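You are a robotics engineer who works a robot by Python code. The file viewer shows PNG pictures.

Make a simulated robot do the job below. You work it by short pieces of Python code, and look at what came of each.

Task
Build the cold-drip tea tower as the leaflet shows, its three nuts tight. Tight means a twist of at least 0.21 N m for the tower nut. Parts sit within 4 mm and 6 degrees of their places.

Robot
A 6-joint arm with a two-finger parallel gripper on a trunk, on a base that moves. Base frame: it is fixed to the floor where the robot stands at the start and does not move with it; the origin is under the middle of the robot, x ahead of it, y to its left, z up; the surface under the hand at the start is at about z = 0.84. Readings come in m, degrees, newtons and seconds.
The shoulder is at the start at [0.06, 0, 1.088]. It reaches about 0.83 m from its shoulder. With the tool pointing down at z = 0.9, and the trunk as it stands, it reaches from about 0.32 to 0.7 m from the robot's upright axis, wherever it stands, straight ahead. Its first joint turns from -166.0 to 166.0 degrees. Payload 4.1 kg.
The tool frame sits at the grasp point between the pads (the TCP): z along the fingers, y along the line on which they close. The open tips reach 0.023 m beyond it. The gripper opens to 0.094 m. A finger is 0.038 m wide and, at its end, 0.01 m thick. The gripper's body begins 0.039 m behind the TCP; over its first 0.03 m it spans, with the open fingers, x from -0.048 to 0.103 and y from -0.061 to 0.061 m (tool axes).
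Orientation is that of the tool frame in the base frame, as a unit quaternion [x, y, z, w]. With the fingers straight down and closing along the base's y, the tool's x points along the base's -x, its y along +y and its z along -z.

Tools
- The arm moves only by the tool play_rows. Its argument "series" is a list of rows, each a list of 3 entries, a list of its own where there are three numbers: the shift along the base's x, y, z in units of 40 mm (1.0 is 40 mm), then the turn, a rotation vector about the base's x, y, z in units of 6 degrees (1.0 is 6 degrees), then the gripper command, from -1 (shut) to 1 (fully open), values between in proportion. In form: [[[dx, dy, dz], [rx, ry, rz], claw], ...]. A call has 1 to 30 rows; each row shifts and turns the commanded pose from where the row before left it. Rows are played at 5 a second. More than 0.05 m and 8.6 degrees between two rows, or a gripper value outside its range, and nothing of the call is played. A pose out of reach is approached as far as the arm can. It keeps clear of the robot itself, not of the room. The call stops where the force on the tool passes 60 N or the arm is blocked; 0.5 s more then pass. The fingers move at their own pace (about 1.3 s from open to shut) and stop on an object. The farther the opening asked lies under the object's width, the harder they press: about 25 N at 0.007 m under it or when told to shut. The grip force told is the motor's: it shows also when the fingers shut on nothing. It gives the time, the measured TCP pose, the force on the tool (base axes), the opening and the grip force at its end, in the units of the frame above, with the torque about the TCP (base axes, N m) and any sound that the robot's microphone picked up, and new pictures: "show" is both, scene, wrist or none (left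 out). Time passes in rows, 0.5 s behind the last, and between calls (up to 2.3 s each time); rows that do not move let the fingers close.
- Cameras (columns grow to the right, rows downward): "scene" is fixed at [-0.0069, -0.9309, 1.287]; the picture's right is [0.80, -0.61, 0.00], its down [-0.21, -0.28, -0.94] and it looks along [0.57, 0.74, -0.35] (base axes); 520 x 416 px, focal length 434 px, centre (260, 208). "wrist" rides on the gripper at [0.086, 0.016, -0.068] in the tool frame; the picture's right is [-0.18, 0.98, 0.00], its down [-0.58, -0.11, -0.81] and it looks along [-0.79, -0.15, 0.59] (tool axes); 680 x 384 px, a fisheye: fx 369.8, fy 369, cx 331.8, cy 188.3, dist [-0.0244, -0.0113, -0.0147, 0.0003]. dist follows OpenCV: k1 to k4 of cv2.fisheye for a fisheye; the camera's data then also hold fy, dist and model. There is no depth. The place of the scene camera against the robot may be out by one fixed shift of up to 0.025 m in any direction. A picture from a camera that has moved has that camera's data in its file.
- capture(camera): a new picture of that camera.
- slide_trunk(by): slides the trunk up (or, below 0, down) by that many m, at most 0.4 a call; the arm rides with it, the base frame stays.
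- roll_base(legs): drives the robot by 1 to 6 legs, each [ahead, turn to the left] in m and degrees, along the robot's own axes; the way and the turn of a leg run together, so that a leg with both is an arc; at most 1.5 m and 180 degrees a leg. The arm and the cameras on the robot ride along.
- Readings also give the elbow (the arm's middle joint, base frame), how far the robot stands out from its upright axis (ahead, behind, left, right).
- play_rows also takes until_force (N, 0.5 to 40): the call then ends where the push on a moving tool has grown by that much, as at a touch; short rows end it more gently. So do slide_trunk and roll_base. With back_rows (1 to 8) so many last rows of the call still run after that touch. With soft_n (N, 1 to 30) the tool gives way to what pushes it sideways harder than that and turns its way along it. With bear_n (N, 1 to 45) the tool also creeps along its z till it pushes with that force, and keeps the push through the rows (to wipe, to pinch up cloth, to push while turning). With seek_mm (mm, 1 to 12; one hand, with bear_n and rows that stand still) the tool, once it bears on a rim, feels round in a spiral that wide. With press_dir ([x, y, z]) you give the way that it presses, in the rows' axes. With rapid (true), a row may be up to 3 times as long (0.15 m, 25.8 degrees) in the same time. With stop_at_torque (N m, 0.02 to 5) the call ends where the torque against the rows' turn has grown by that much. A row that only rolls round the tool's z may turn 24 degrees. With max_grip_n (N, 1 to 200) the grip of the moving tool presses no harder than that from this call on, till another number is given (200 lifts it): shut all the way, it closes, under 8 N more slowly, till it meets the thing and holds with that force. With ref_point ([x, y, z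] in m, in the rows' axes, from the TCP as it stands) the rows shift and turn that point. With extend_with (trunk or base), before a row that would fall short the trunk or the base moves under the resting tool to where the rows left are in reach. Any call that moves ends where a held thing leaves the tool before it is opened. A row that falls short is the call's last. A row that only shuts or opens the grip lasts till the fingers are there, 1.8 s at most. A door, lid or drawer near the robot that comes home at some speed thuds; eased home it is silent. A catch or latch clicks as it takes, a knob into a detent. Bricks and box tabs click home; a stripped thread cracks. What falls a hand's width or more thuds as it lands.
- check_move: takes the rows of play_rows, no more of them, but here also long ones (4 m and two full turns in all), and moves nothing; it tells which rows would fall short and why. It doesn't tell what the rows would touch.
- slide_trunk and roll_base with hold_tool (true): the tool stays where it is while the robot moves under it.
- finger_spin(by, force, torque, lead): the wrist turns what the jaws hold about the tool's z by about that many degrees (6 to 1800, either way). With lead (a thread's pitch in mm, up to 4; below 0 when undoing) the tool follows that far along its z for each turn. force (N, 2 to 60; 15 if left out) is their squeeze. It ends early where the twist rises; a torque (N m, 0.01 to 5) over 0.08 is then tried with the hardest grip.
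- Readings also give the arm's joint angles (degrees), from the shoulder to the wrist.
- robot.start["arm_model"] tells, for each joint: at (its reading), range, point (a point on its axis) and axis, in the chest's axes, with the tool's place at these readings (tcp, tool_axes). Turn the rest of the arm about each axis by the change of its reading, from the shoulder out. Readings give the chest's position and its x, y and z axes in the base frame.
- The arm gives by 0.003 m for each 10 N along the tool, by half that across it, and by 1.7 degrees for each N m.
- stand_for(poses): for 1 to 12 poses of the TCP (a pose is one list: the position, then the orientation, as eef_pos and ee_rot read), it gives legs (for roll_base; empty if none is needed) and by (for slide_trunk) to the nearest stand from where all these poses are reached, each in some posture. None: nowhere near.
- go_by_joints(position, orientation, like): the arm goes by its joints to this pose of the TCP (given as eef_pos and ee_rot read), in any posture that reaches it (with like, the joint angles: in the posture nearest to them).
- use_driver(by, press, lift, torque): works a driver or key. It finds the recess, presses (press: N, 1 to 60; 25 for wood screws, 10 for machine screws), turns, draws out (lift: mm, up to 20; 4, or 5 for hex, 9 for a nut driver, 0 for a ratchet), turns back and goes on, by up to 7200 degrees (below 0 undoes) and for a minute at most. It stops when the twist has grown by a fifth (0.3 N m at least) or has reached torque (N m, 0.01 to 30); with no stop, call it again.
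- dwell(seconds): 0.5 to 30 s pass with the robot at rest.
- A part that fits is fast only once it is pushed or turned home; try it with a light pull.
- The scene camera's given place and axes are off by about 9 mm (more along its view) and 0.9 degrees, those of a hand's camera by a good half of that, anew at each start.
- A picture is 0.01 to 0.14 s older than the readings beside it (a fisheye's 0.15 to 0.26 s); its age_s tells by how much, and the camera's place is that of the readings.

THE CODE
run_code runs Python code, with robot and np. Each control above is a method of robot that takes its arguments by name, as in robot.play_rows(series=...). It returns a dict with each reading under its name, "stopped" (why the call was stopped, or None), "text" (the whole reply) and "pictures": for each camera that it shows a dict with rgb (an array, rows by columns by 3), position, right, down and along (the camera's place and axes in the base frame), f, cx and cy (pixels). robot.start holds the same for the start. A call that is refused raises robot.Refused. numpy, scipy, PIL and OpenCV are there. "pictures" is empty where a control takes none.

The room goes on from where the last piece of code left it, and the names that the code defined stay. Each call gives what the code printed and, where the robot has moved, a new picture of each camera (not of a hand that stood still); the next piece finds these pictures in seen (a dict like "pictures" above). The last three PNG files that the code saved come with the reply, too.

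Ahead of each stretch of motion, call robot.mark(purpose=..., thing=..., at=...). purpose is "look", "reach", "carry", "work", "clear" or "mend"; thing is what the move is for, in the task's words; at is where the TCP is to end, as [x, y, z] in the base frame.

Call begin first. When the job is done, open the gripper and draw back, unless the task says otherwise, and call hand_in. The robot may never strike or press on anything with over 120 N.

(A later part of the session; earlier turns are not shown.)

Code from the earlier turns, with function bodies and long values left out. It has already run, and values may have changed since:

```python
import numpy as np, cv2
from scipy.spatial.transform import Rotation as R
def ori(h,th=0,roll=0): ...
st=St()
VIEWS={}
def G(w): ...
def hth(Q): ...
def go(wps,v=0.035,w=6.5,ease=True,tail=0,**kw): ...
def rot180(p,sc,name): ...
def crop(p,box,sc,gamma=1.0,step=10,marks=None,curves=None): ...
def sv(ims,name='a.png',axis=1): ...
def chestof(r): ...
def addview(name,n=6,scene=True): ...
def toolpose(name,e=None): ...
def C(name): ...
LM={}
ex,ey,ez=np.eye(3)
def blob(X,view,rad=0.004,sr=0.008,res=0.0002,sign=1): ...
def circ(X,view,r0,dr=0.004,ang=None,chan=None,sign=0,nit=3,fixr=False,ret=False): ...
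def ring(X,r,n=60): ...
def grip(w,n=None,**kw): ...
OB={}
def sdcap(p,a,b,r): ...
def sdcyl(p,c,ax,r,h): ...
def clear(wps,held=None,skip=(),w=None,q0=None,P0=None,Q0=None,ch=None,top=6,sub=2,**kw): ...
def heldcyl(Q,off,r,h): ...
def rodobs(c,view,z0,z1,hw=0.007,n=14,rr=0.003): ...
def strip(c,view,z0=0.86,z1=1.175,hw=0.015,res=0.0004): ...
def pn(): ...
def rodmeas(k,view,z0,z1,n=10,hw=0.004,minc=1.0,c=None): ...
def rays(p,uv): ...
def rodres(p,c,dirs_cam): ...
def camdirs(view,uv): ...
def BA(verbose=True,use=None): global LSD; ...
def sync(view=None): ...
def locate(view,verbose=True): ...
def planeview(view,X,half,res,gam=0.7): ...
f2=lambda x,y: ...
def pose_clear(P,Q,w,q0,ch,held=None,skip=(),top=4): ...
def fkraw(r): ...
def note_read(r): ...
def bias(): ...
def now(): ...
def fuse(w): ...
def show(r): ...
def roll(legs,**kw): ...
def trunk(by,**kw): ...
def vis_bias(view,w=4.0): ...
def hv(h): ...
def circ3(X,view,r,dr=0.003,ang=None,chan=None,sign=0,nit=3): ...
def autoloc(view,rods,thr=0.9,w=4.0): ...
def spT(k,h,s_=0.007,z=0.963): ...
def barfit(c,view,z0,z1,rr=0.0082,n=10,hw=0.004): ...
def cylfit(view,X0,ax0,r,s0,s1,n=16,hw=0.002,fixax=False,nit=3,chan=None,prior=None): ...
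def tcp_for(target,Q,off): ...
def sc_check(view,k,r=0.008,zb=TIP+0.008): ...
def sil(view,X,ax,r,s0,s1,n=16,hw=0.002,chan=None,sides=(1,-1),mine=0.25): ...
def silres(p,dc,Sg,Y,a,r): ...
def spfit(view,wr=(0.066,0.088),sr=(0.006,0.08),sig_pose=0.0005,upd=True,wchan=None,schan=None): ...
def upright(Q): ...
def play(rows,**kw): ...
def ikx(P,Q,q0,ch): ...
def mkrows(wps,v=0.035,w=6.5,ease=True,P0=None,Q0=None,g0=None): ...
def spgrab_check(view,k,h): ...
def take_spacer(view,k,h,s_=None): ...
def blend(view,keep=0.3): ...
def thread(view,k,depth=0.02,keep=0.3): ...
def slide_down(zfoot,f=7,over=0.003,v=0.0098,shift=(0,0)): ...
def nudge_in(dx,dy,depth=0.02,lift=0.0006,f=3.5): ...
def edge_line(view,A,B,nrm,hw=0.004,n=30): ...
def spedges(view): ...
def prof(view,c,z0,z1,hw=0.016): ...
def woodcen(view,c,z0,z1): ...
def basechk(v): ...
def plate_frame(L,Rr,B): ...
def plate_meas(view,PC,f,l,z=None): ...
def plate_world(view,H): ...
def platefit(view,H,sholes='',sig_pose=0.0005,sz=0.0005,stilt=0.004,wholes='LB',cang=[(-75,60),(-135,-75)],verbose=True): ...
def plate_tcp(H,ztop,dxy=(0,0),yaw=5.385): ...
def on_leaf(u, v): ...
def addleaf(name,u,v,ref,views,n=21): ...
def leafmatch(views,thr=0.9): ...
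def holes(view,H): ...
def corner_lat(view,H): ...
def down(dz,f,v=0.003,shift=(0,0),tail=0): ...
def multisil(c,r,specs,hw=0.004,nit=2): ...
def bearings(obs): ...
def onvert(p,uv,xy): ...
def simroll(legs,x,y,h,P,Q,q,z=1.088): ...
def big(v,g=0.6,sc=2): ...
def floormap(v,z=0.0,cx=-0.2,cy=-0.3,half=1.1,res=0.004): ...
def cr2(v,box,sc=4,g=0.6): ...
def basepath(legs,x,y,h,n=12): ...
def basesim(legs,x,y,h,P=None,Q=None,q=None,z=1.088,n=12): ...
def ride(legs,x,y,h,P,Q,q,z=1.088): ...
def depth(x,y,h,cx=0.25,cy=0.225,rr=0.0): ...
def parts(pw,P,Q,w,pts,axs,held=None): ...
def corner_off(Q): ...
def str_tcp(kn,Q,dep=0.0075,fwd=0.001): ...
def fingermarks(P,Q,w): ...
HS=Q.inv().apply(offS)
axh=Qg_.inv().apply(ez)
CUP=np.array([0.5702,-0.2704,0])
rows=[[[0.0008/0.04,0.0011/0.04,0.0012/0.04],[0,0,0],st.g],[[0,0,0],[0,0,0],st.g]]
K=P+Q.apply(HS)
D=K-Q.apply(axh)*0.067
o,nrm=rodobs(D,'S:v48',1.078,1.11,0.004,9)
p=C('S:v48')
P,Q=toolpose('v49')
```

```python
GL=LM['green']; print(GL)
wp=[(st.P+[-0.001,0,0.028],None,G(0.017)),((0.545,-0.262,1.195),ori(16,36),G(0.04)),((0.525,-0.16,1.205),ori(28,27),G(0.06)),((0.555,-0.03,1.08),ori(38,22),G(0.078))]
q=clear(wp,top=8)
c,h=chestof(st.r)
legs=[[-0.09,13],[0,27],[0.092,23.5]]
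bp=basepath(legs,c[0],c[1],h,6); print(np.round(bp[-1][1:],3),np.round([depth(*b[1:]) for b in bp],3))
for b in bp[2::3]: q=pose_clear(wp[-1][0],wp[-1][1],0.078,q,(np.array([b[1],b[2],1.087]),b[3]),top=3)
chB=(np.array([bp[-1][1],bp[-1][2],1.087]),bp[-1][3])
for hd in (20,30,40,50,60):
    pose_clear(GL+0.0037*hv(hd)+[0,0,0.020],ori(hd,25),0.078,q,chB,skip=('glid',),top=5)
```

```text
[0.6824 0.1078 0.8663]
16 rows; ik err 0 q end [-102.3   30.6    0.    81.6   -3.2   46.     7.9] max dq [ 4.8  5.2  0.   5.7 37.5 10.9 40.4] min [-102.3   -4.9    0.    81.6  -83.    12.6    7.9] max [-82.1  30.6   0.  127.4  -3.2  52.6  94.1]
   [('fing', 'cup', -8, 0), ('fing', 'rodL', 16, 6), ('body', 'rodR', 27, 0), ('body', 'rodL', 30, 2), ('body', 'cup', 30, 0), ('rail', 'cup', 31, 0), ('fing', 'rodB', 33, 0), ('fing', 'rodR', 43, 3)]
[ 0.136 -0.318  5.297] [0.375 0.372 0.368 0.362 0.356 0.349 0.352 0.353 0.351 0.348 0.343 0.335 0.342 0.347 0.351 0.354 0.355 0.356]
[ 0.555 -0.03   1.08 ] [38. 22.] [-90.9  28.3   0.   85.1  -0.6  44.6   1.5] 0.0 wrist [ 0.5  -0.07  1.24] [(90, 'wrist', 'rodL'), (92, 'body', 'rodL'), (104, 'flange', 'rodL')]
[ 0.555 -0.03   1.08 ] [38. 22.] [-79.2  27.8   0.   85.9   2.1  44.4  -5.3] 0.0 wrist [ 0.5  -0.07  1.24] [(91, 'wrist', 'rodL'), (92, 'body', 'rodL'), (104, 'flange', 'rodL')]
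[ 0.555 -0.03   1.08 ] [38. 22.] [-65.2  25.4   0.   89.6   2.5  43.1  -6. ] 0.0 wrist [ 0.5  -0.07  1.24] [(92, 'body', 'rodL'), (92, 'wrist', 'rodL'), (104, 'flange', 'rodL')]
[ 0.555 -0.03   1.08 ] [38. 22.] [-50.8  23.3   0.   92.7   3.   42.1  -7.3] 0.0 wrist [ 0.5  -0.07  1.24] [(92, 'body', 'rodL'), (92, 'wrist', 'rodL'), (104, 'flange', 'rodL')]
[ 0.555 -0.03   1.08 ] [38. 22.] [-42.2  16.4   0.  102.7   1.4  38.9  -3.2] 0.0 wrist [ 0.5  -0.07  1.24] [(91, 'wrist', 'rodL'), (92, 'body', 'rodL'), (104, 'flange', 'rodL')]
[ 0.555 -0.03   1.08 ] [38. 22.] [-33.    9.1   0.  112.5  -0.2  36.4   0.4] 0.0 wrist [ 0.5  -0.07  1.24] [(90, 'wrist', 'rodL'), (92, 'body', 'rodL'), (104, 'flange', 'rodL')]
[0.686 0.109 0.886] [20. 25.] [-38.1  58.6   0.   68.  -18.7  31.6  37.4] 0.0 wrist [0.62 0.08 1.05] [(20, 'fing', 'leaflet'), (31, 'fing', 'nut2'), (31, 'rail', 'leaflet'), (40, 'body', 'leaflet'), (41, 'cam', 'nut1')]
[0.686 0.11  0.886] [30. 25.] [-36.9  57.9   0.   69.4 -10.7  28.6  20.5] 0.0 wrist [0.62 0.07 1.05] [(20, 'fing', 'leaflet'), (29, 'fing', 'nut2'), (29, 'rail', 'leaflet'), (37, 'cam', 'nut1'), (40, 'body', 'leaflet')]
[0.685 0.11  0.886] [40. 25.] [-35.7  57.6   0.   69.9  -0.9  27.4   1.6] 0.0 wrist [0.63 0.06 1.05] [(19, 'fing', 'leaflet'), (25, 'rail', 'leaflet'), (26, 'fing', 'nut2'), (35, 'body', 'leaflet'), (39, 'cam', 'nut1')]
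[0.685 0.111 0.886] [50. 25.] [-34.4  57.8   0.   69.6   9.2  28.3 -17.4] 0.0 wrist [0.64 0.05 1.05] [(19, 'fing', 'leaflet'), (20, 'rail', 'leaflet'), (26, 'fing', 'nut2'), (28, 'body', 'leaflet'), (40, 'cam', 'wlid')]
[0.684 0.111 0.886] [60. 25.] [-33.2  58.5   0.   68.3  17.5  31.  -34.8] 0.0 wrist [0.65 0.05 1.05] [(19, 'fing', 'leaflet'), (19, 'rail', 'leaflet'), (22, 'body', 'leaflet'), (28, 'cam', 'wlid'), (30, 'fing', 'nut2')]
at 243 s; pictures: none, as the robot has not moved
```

```python
wp=[(st.P+[-0.0005,0,0.03],None,G(0.017)),((0.562,-0.268,1.165),ori(9,47),G(0.025)),((0.545,-0.235,1.222),ori(17,39),G(0.04)),((0.527,-0.14,1.215),ori(24,29),G(0.06)),((0.565,-0.02,1.06),ori(30,22),G(0.078))]
q=clear(wp,top=8,v=0.035)
robot.mark(purpose='clear',thing='strainer',at=[0.565,-0.02,1.06])
go(wp,v=0.035); pn()
addview('v51'); rot180(C('v51'),2,'a.png'); sv([crop(C('S:v51'),(240,100,345,260),6,0.8,10)],'b.png')
```

```text
17 rows; ik err 0 q end [-103.3   34.7    0.    78.5   -7.8   45.8   19.5] max dq [ 4.4  5.3  0.   6.6 21.8  9.8 22.7] min [-103.5   -5.5    0.    78.5  -83.    12.6   17.1] max [-83.   34.7   0.  127.4  -7.8  53.   94.1]
   [('fing', 'cup', -8, 0), ('body', 'rodR', 27, 0), ('body', 'rodL', 30, 2), ('body', 'cup', 30, 0), ('rail', 'cup', 31, 0), ('fing', 'rodL', 32, 8), ('fing', 'rodB', 33, 0), ('flange', 'rodR', 45, 0)]
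t 246.8 stop None P [0.5656, -0.0203, 1.0619] err mm [ 0.6 -0.3  1.9] hth [30.25 22.22 -0.03] F [0.7, -0.5, -0.1] M [-0.03, -0.01, 0.0] w 0.0771 gf 0.0 q [-103.2, 34.6, 0.0, 78.6, -7.7, 45.7, 19.1] chest [0.101, -0.3786, 1.0872]
   > joints allow a turn about the tool's z of: [150.0, -190.0]
   > stops so far: 2
   now [ 0.5651 -0.0201  1.0609] [30.25 22.12 -0.03] d mm [ 0.1 -0.1  0.9]
at 247 s; pictures: scene, wrist, a.png, b.png
```

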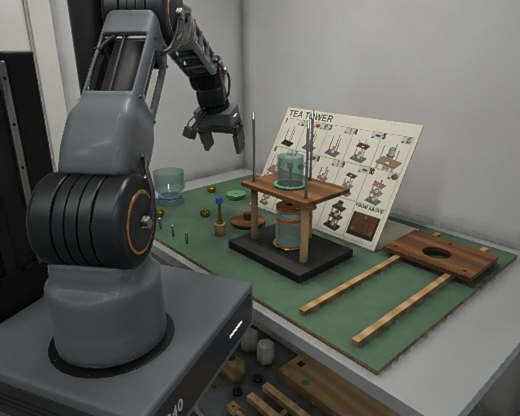

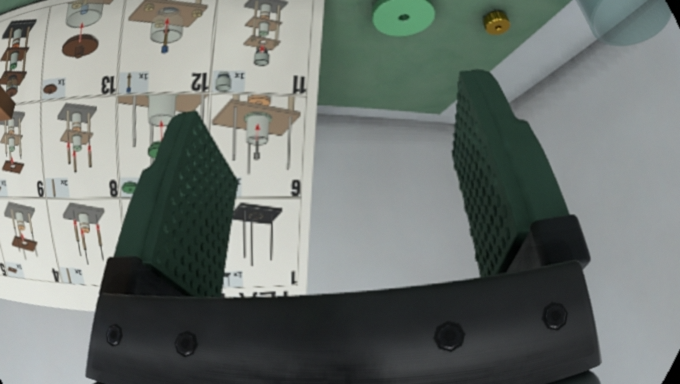

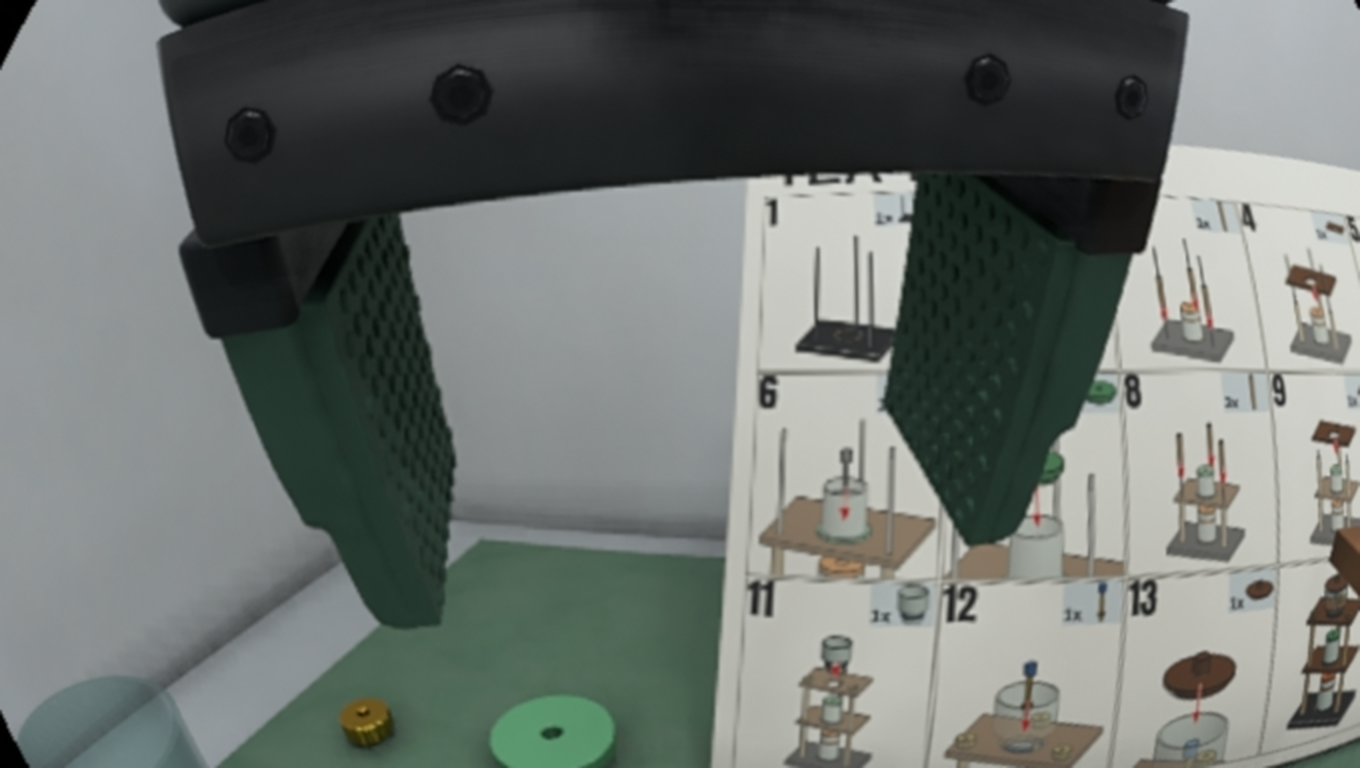

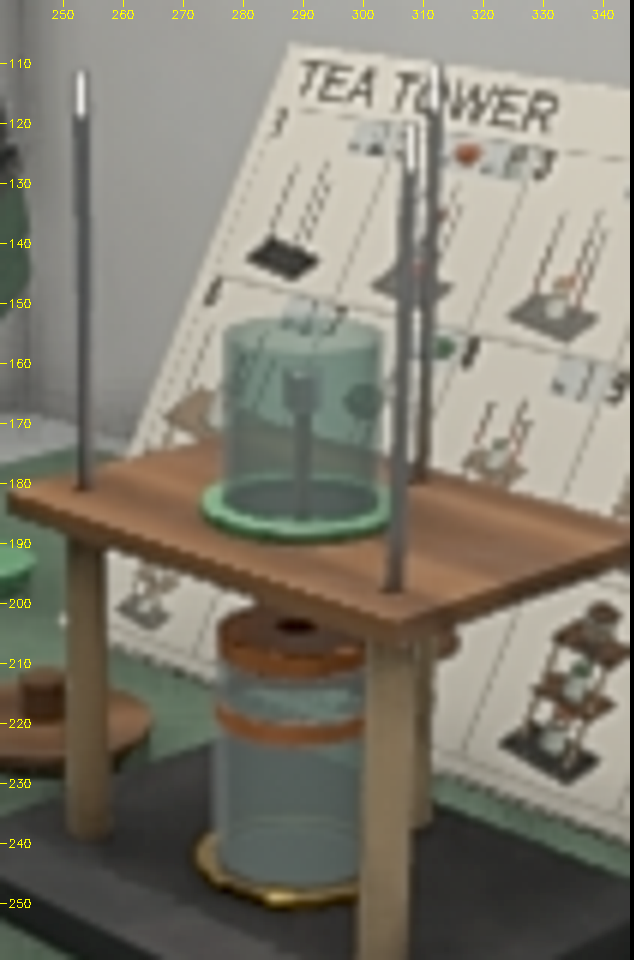

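```python
autoloc('v51',[])
c,h=chestof(st.r)
legs=[[-0.088,10],[0,30],[0.092,23.5]]
bp=basepath(legs,c[0],c[1],h,6); print(np.round(bp[-1][1:],3),np.round([depth(*b[1:]) for b in bp],3))
robot.mark(purpose='reach',thing='green lid',at=[0.686,0.110,0.886])
r=roll(legs,hold_tool=True); print(depth(*chestof(r)[0][:2],chestof(r)[1]))
addview('v52'); autoloc('v52',[]); rot180(C('v52'),2,'a.png')
```

```text
v51 n 24 0 P [ 0.5644 -0.0205  1.061 ] [30.02 22.15  0.06] e [-0.7 -0.3  0.3] [ 0.08  0.02 -0.22] sd [0.2 0.3 0.3] cost 12.7 vs cmd [-0.6 -0.5  1. ]
   bias [-0.6  0.7  0.4]
[ 0.139 -0.318  5.297] [0.375 0.371 0.366 0.361 0.355 0.349 0.354 0.356 0.355 0.352 0.347 0.338 0.345 0.35  0.354 0.357 0.359 0.359]
t 257.3 stop None P [0.5666, -0.0218, 1.0616] err mm [ 1.6 -1.8  1.6] hth [30.02 21.88  0.11] F [0.2, 0.8, -0.4] M [-0.01, -0.01, -0.02] w 0.0771 gf 0.0 q [-34.5, 12.9, 0.0, 111.1, -5.9, 34.6, 13.6] chest [0.1383, -0.3175, 1.088]
   > stops so far: 2
[0.1421, -0.3173, 5.0] [0.496, 0.264, 0.313, 0.268] (array([ 0.1383, -0.3175,  1.088 ]), np.float64(4.962047654447338))
0.35961173119096
v52 n 25 0 P [ 0.5663 -0.021   1.0607] [30.18 21.77  0.18] e [-0.1  1.  -0.7] [0.02 0.09 0.12] sd [0.2 0.3 0.3] cost 9.6 vs cmd [-0.4  0.9 -0.9]
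   bias [-0.7  0.6 -0.6]
at 257 s; pictures: scene, wrist, a.png
```

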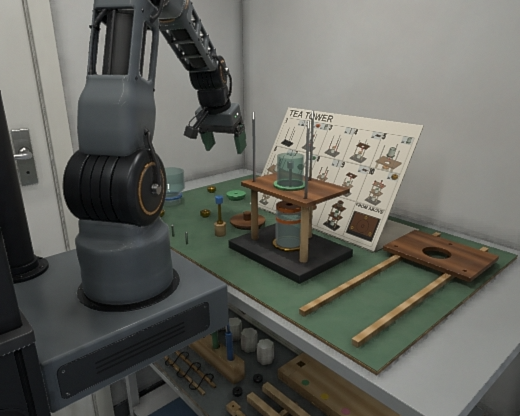

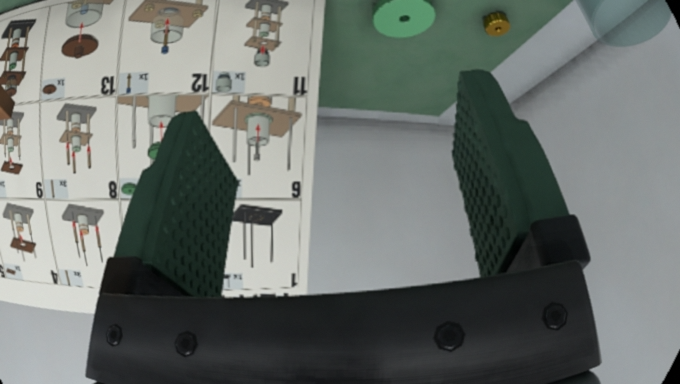

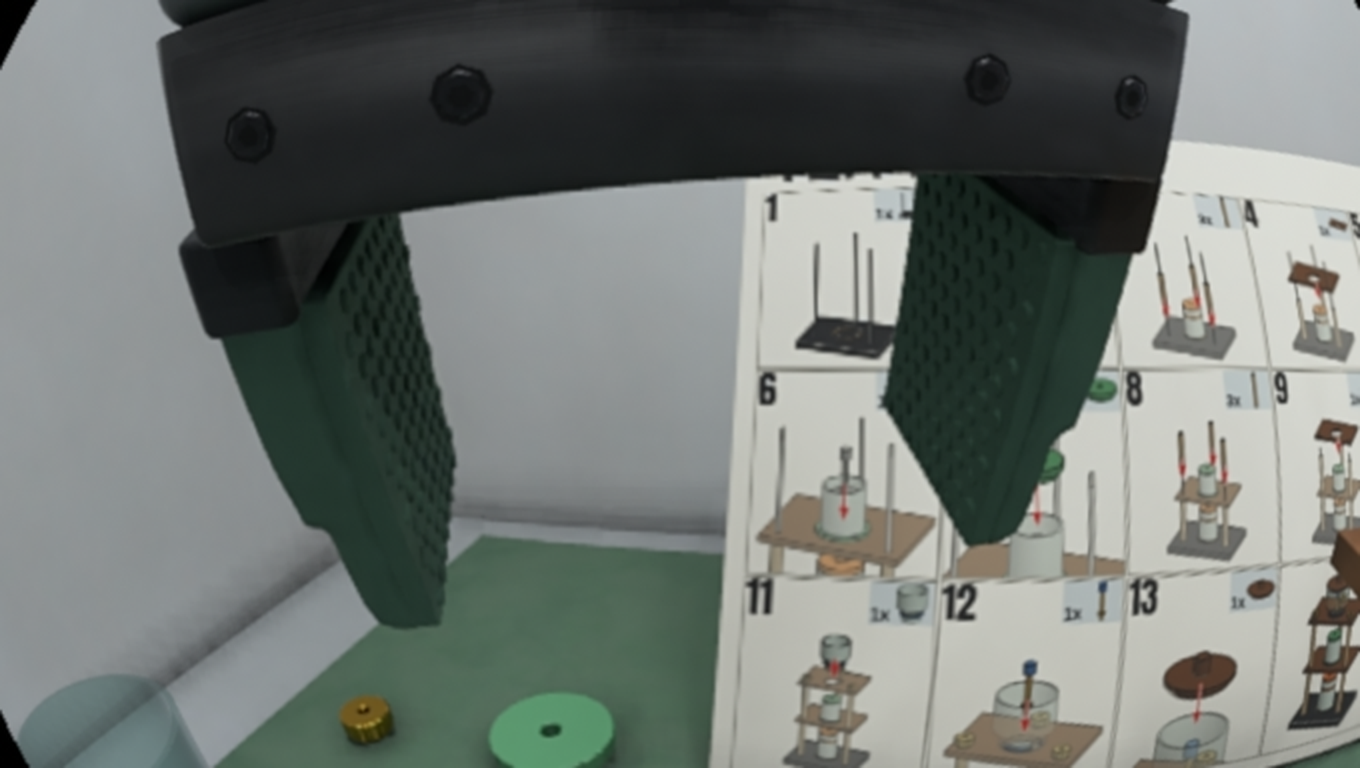

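```python
for v in ('v51','v52','v3','v8'):
    try: print(v,circ(GL,v,0.029,0.003),blob(GL,v,0.004))
    except Exception as e: print(v,e)
sv([crop(C('v52'),(360,0,450,50),12,0.8,10,curves=[ring(GL,0.029,60),ring(GL,0.005,16)]),crop(C('v3'),(100,30,200,90),11,0.8,10,curves=[ring(GL,0.029,60),ring(GL-[0,0,0.008],0.029,60)])],'a.png',0)
for v in ('v9','g_olid','v10','v11'): print(v,toolpose(v)[0],hth(toolpose(v)[1]),VIEWS[v]['gw'])
print(LM['orange'])
sv([big('g_olid',0.8),big('v11',0.8)],'b.png',0)
```

```text
v51 (array([0.6818, 0.1082, 0.8663]), np.float64(0.028849832205934532), 0.24, 70) (array([0.6818, 0.108 , 0.8663]), np.float32(0.009336795))
v52 (array([0.6823, 0.1081, 0.8663]), np.float64(0.02877183407209643), 0.27, 72) (array([0.6822, 0.108 , 0.8663]), np.float32(0.009380563))
v3 (array([0.682 , 0.1077, 0.8663]), np.float64(0.028710419067380546), 0.33, 90) (array([0.6822, 0.1077, 0.8663]), np.float32(0.009016253))
numpy/_core/fromnumeric.py:3860: RuntimeWarning: Mean of empty slice.
  return _methods._mean(a, axis=axis, dtype=dtype,
numpy/_core/_methods.py:144: RuntimeWarning: invalid value encountered in divide
  ret = ret.dtype.type(ret / rcount)
numpy/_core/_methods.py:144: RuntimeWarning: invalid value encountered in scalar divide
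  ret = ret.dtype.type(ret / rcount)
code12:10: RuntimeWarning: invalid value encountered in divide
  wgt=np.clip((bg-g)/(bg-fg)-0.25,0,0.5)*(rr<rad*1.55); i=(wgt*xx).sum()/wgt.sum(); j=(wgt*yy).sum()/wgt.sum()
v8 index -1 is out of bounds for axis 0 with size 0
v9 [0.7679 0.25   0.8866] [15.14 24.9  -0.03] 0.078
g_olid [0.7679 0.2489 0.8863] [15.16 24.89 -0.02] 0.0579
v10 [ 0.5728 -0.2715  1.0001] [ 7.83 25.04 -0.12] 0.0579
v11 [ 0.5728 -0.2702  0.986 ] [ 7.8  25.09 -0.08] 0.0579
[0.7643 0.2478 0.865 ]
at 257 s; pictures: a.png, b.png
```

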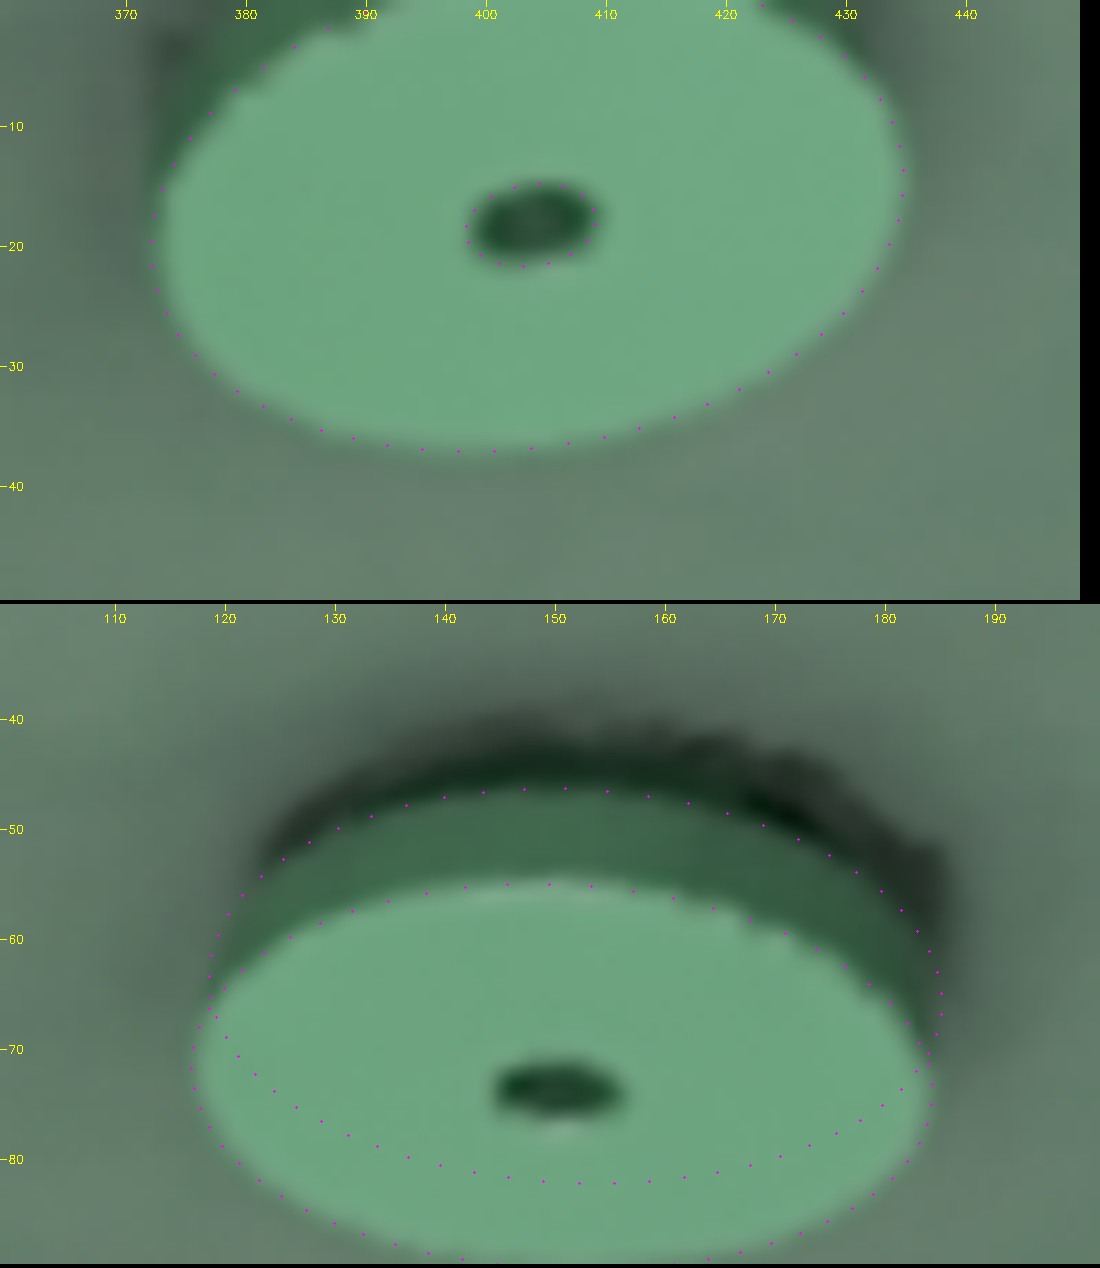

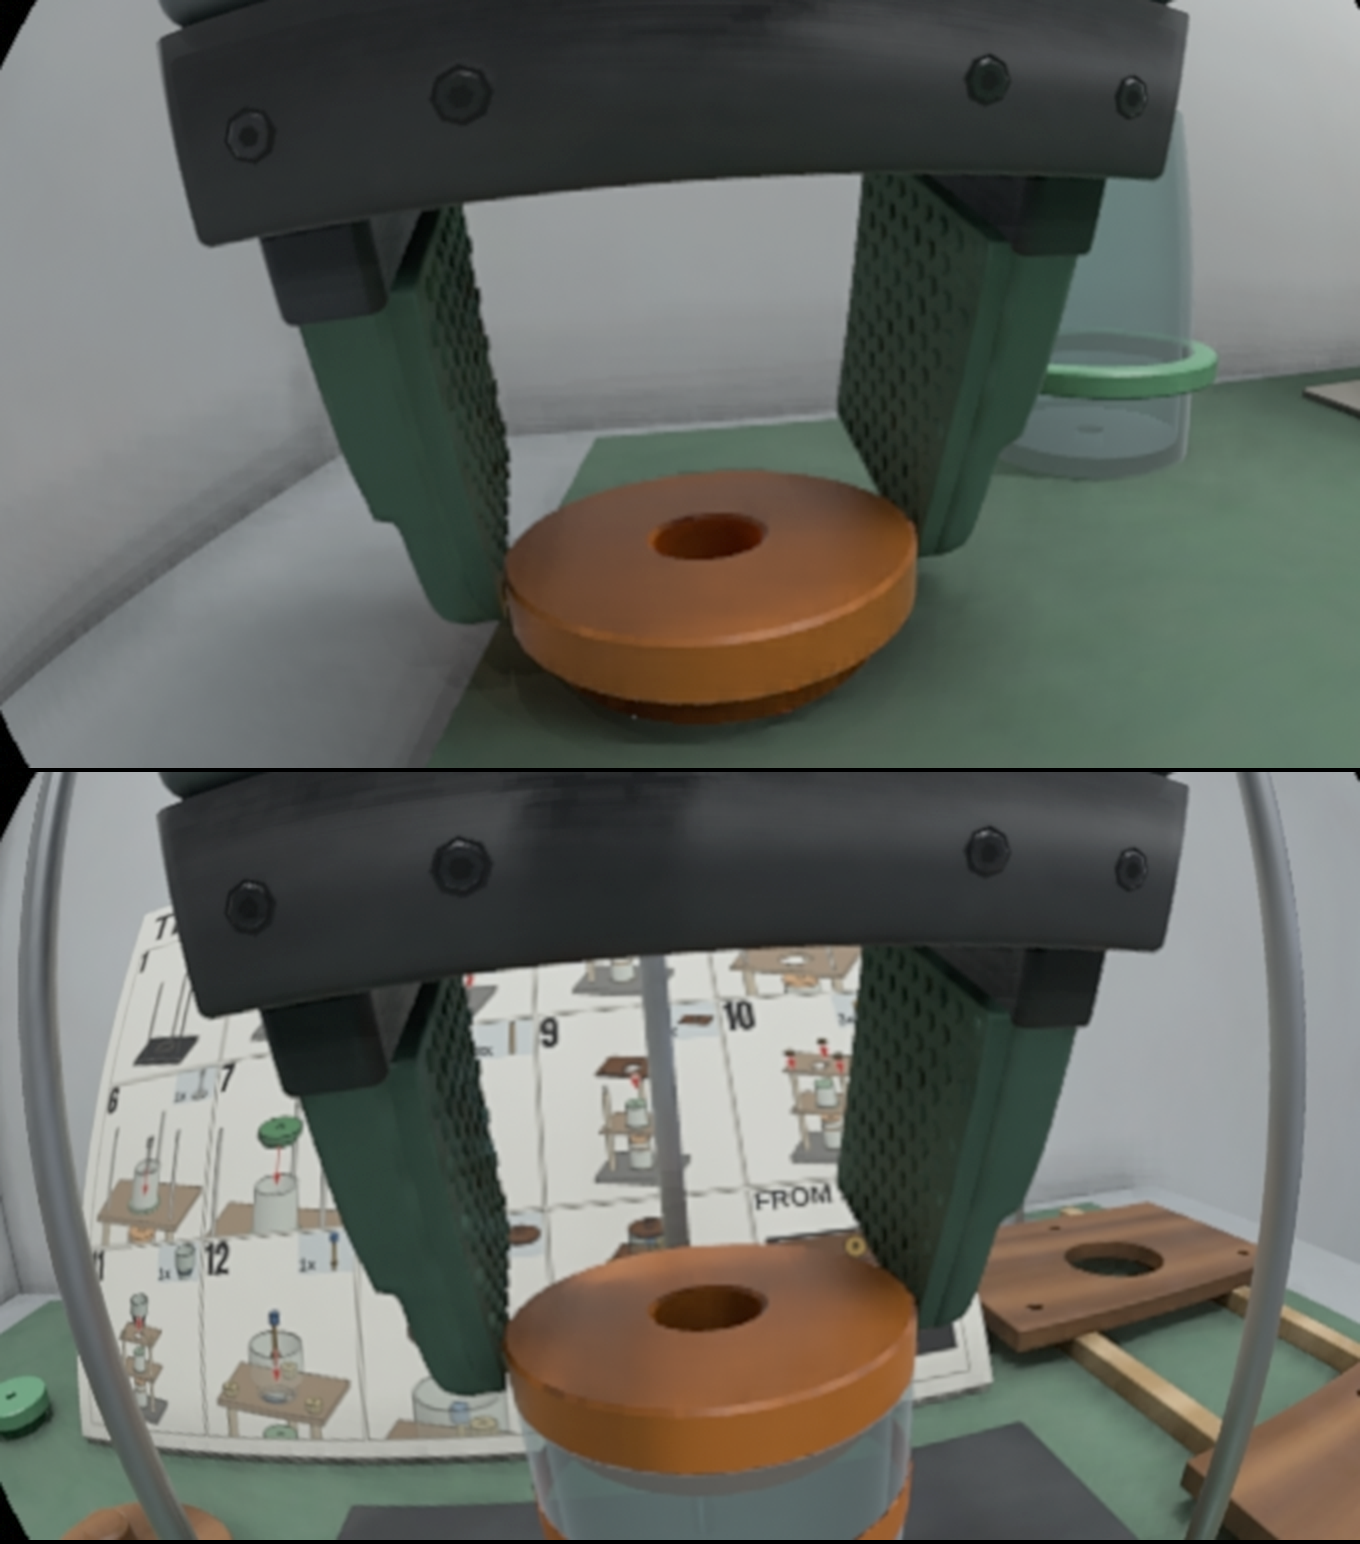

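```python
GL=np.array([0.6821,0.108,0.8663]); Qg=ori(27,25); Pg=GL+0.0045*hv(27)+[0,0,0.0203]
blend('v52')
wp=[(Pg-0.012*hv(27)+[0,0.004,0.06],Qg,G(0.078)),(Pg,Qg,G(0.078))]
clear(wp,top=8,skip=())
go(wp); pn()
addview('v53'); autoloc('v53',[]); v='v53'
print(circ(GL,v,0.0288,0.002),circ3(GL,v,0.0288),blob(GL,v,0.004)); rot180(C('v53'),2,'a.png')
```

```text
12 rows; ik err 0 q end [-37.7  57.9   0.   69.6 -13.6  29.   26.2] max dq [1.2 6.9 0.  7.8 1.2 1.9 2.3] min [-38.5  12.9   0.   69.6 -13.6  29.   13.7] max [-34.6  57.9   0.  111.2  -6.   36.1  26.2]
   [('fing', 'glid', 10, 10), ('fing', 'leaflet', 20, 12), ('fing', 'nut2', 30, 12), ('rail', 'leaflet', 30, 12), ('cam', 'nut1', 38, 12), ('body', 'leaflet', 41, 12), ('body', 'glid', 44, 12), ('rail', 'glid', 48, 12)]
t 260.0 stop None P [0.6877, 0.1099, 0.8867] err mm [ 1.6 -0.1  0.1] hth [27.04 24.86  0.2 ] F [-0.6, 0.9, -1.0] M [0.0, 0.01, -0.01] w 0.0771 gf 0.1 q [-37.6, 58.0, 0.0, 69.3, -13.1, 29.1, 25.8] chest [0.1384, -0.3175, 1.088]
   > joints allow a turn about the tool's z of: [140.0, -200.0]
   > stops so far: 2
   now [0.6872 0.1102 0.8865] [26.96 24.93  0.22] d mm [ 1.1  0.1 -0.1]
v53 n 0 0 P [0.6873 0.1103 0.8863] [26.96 24.93  0.22] e [0. 0. 0.] [0. 0. 0.] sd [0.6 0.6 0.6] cost 0.0 vs cmd [ 1.2  0.3 -0.3]
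   bias [-0.5  0.6 -0.7]
(array([0.6801, 0.1092, 0.8663]), np.float64(0.028318838280978583), 0.19, 88) (array([0.6815, 0.1097, 0.8656]), 0.17, 88) (array([0.6807, 0.1092, 0.8663]), np.float32(0.009886262))
at 260 s; pictures: scene, wrist, a.png
```

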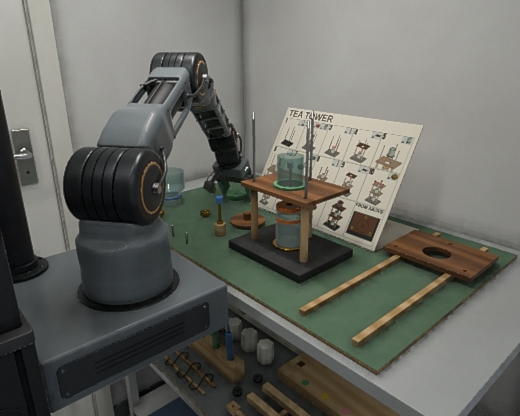

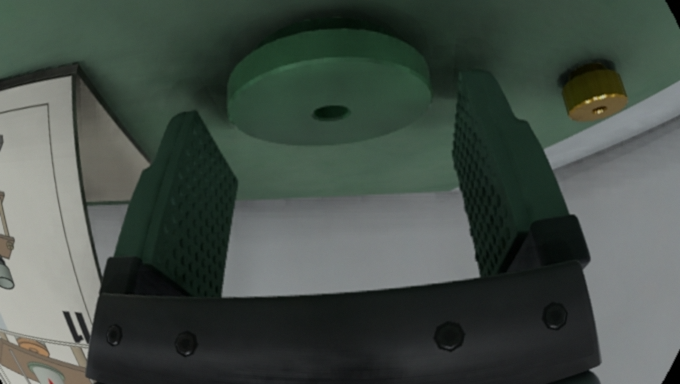

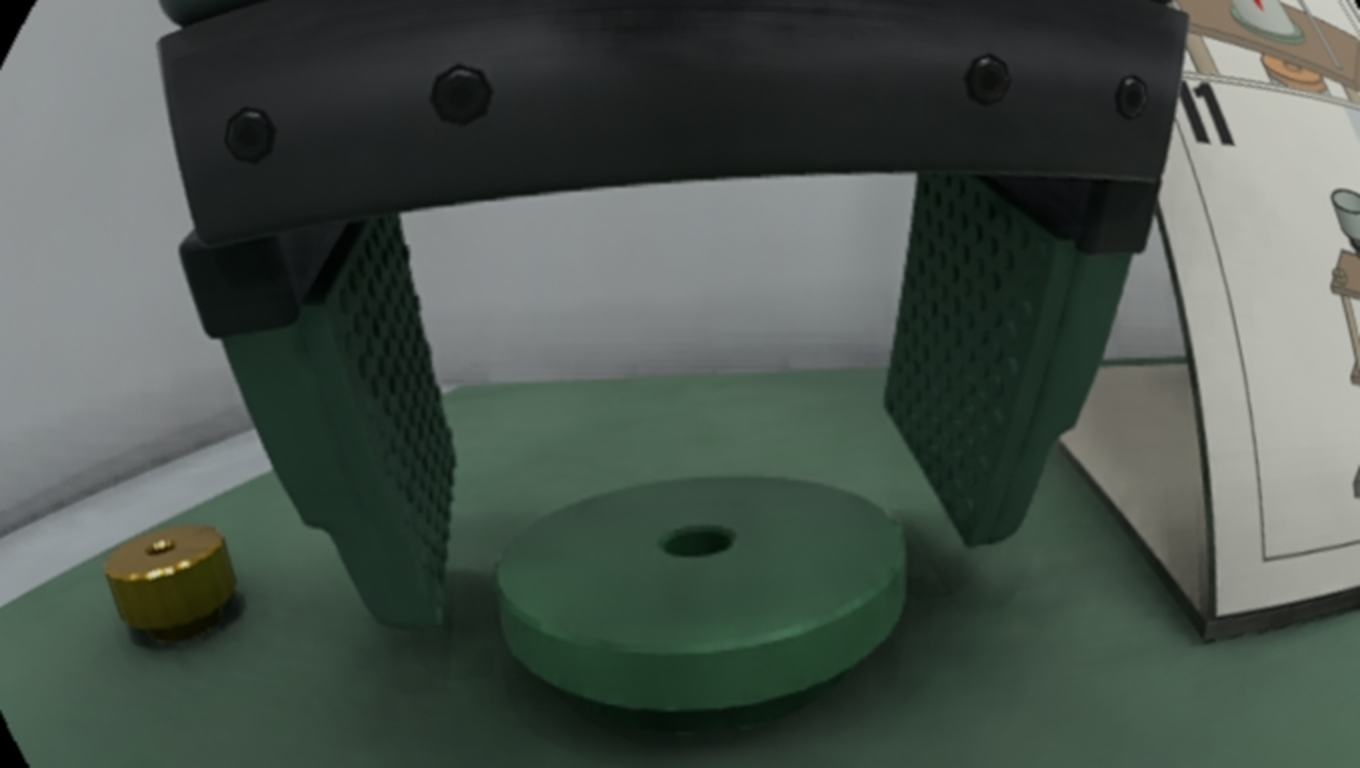

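```python
lf_=np.array([-np.sin(np.radians(27)),np.cos(np.radians(27)),0])
play([[list(0.0012*lf_/0.04),[0,0,0],G(0.062)],[[0,0,0],[0,0,0],-1]],max_grip_n=15)
addview('g_glid'); v='g_glid'; P,Q=toolpose(v)
X,e,n=circ3(GL,v,0.0288); print(X,e,n, circ(X,v,0.0288,0.0015),blob(X,v,0.0045))
sv([crop(C(v),(210,0,460,160),5,0.5,20,curves=[ring(X,0.0288,60),ring(X-[0,0,0.008],0.0288,60),ring(X-[0,0,0.016],0.0235,60),ring(X,0.005,16)]),crop(C(v),(540,40,650,140),8,0.6,20)],'a.png',0)
```

```text
t 261.6 stop None P [0.6881, 0.1092, 0.8872] err mm [ 2.5 -1.9  0.6] hth [26.9  24.95  0.09] F [0.6, -0.3, -0.1] M [-0.02, 0.0, 0.02] w 0.0567 gf 14.4 q [-37.7, 58.1, 0.0, 69.2, -13.2, 29.3, 25.9] chest [0.1384, -0.3175, 1.088]
   > joints allow a turn about the tool's z of: [140.0, -200.0]
   > stops so far: 2
[0.6823 0.108  0.8663] 0.24 89 (array([0.6823, 0.108 , 0.8663]), np.float64(0.028768751630187304), 0.26, 89) (array([0.6831, 0.1082, 0.8663]), np.float32(0.010456383))
at 262 s; pictures: scene, wrist, a.png
```

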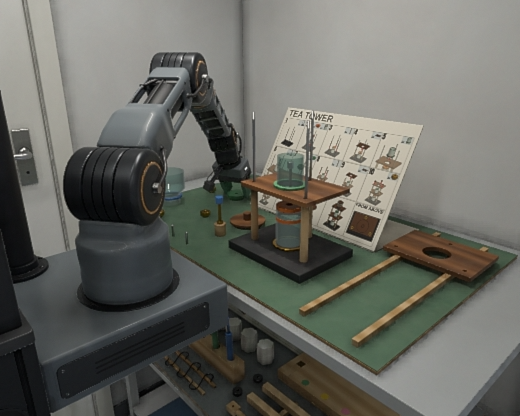

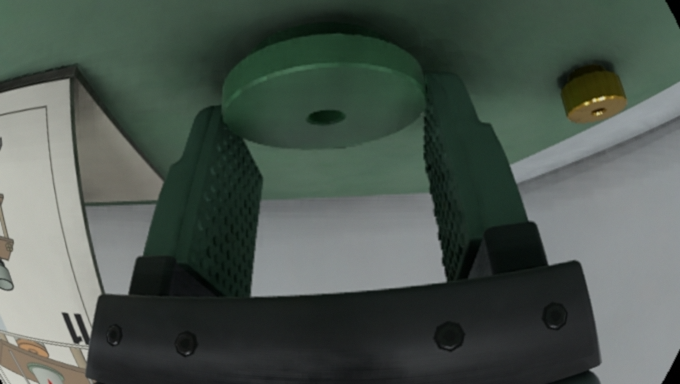

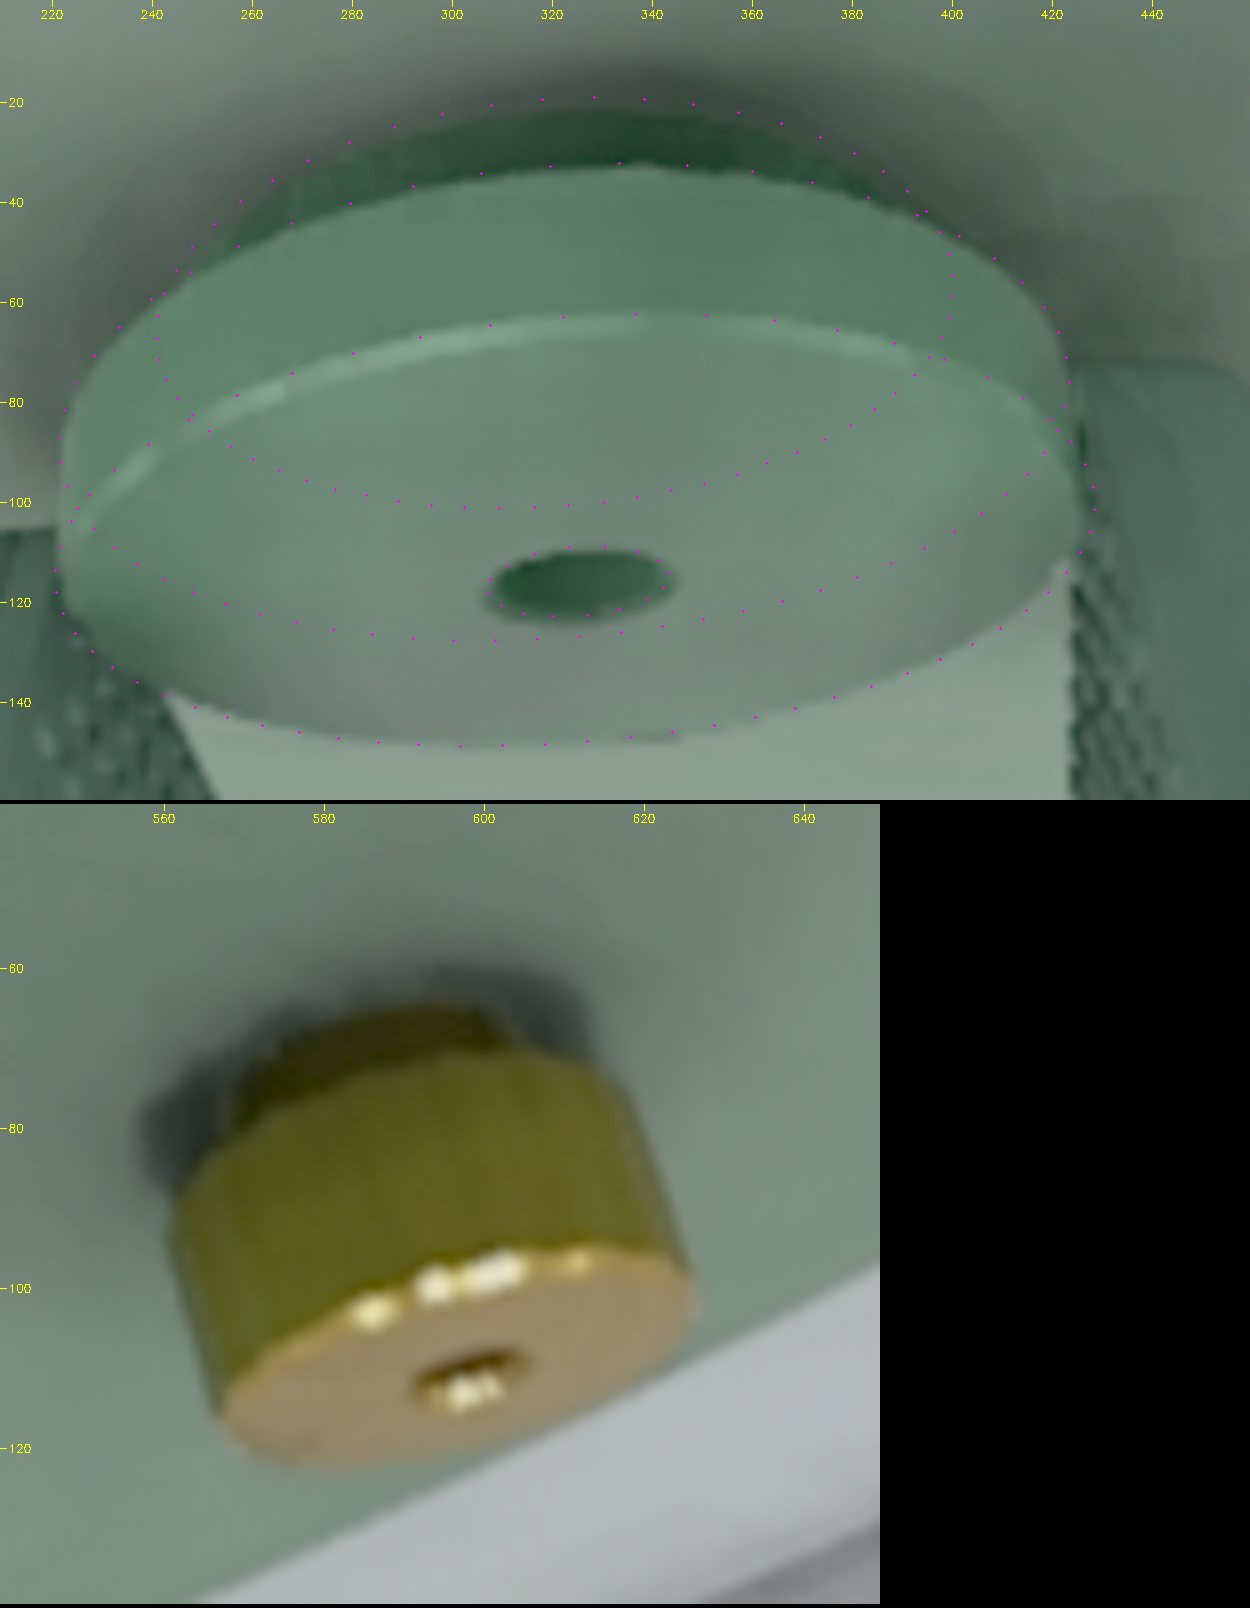

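```python
X=np.array([0.6826,0.1081,0.8663]); HL=Q.inv().apply(X-P); AL=Q.inv().apply(ez); print(HL*1000)
Qc=R.from_euler('z',8-hth(Q)[0],degrees=True)*Q; Pc=np.r_[CUP[:2],1.071+0.016+0.006]-Qc.apply(HL); print(Pc,hth(Qc))
OB.pop('glid',None)
wp=[(st.P+[-0.006,-0.001,0.045],None),((0.60,0.0,1.08),ori(22,25)),((0.565,-0.13,1.222),ori(15,25)),((0.573,-0.245,1.222),ori(9,25)),((Pc[0],Pc[1],1.18),Qc),(Pc,Qc)]
clear(wp,held=(HL-AL*0.008*1,AL,0.029,0.008),w=0.057,top=8)
robot.mark(purpose='carry',thing='green lid',at=[float(Pc[0]),float(Pc[1]),1.099])
go(wp); pn()
addview('v54'); autoloc('v54',[('R',1.03,1.12),('L',1.05,1.12),('B',1.10,1.135)]); v='v54'
P,Q=toolpose(v); X=P+Q.apply(HL); print(X,circ3(X,v,0.0288),blob(X,v,0.0045))
rot180(C(v),2,'a.png'); sv([crop(C('S:'+v),(260,110,325,200),10,0.8,10)],'b.png')
```

```text
[12.9177  0.2114 15.6935]
[ 0.5753 -0.2699  1.1127] [ 8.   24.9   0.11]
24 rows; ik err 0 q end [ -1.1  -8.1   0.  126.6   1.6  36.6  -3.1] max dq [6.  6.5 0.  6.5 2.2 5.7 5.2] min [-38.5 -12.5   0.   69.5 -13.9  29.1  -3.1] max [ -1.1  58.    0.  126.6   1.6  56.2  28.7]
   [('held', 'cup', 6, 24), ('fing', 'cup', 13, 24), ('rail', 'rodR', 27, 24), ('body', 'rodR', 27, 24), ('fing', 'rodR', 28, 24), ('fing', 'rodL', 29, 24), ('held', 'rodL', 29, 16), ('rail', 'rodL', 30, 23)]
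t 266.7 stop None P [0.5752, -0.2706, 1.1125] err mm [-0.1 -0.7 -0.2] hth [ 8.26 24.8   0.18] F [-0.9, 1.1, 0.0] M [0.0, 0.0, -0.02] w 0.0567 gf 13.7 q [-0.9, -8.2, 0.0, 126.7, 2.0, 36.9, -3.6] chest [0.1384, -0.3176, 1.088]
   > joints allow a turn about the tool's z of: [170.0, -170.0]
   > stops so far: 2
   now [ 0.5744 -0.2703  1.1121] [ 8.19 24.72  0.22] d mm [-0.9 -0.3 -0.6]
R v54 7 off [-0.5 -0.5 -0.5 -0.5 -0.5 -0.5 -0.5] w 5.8
L v54 5 off [0.4 0.5 0.7 0.6 0.7] w 5.8
B v54 10 off [0.1 0.2 0.2 0.2 0.2 0.2 0.2 0.2 0.2 0.2] w 5.7
v54 n 22 3 P [ 0.5751 -0.2703  1.1136] [ 8.16 24.76  0.31] e [ 0.7 -0.1  1.3] [ 0.1  -0.03 -0.03] sd [0.1 0.1 0.3] cost 7.6 vs cmd [-0.2 -0.4  0.9]
   bias [ 0.1  0.4 -0.2]
[ 0.57   -0.2707  1.0939] (array([ 0.5706, -0.2707,  1.0933]), 0.29, 73) (array([ 0.5707, -0.2707,  1.0939]), np.float32(0.010571417))
at 267 s; pictures: scene, wrist, a.png, b.png
```

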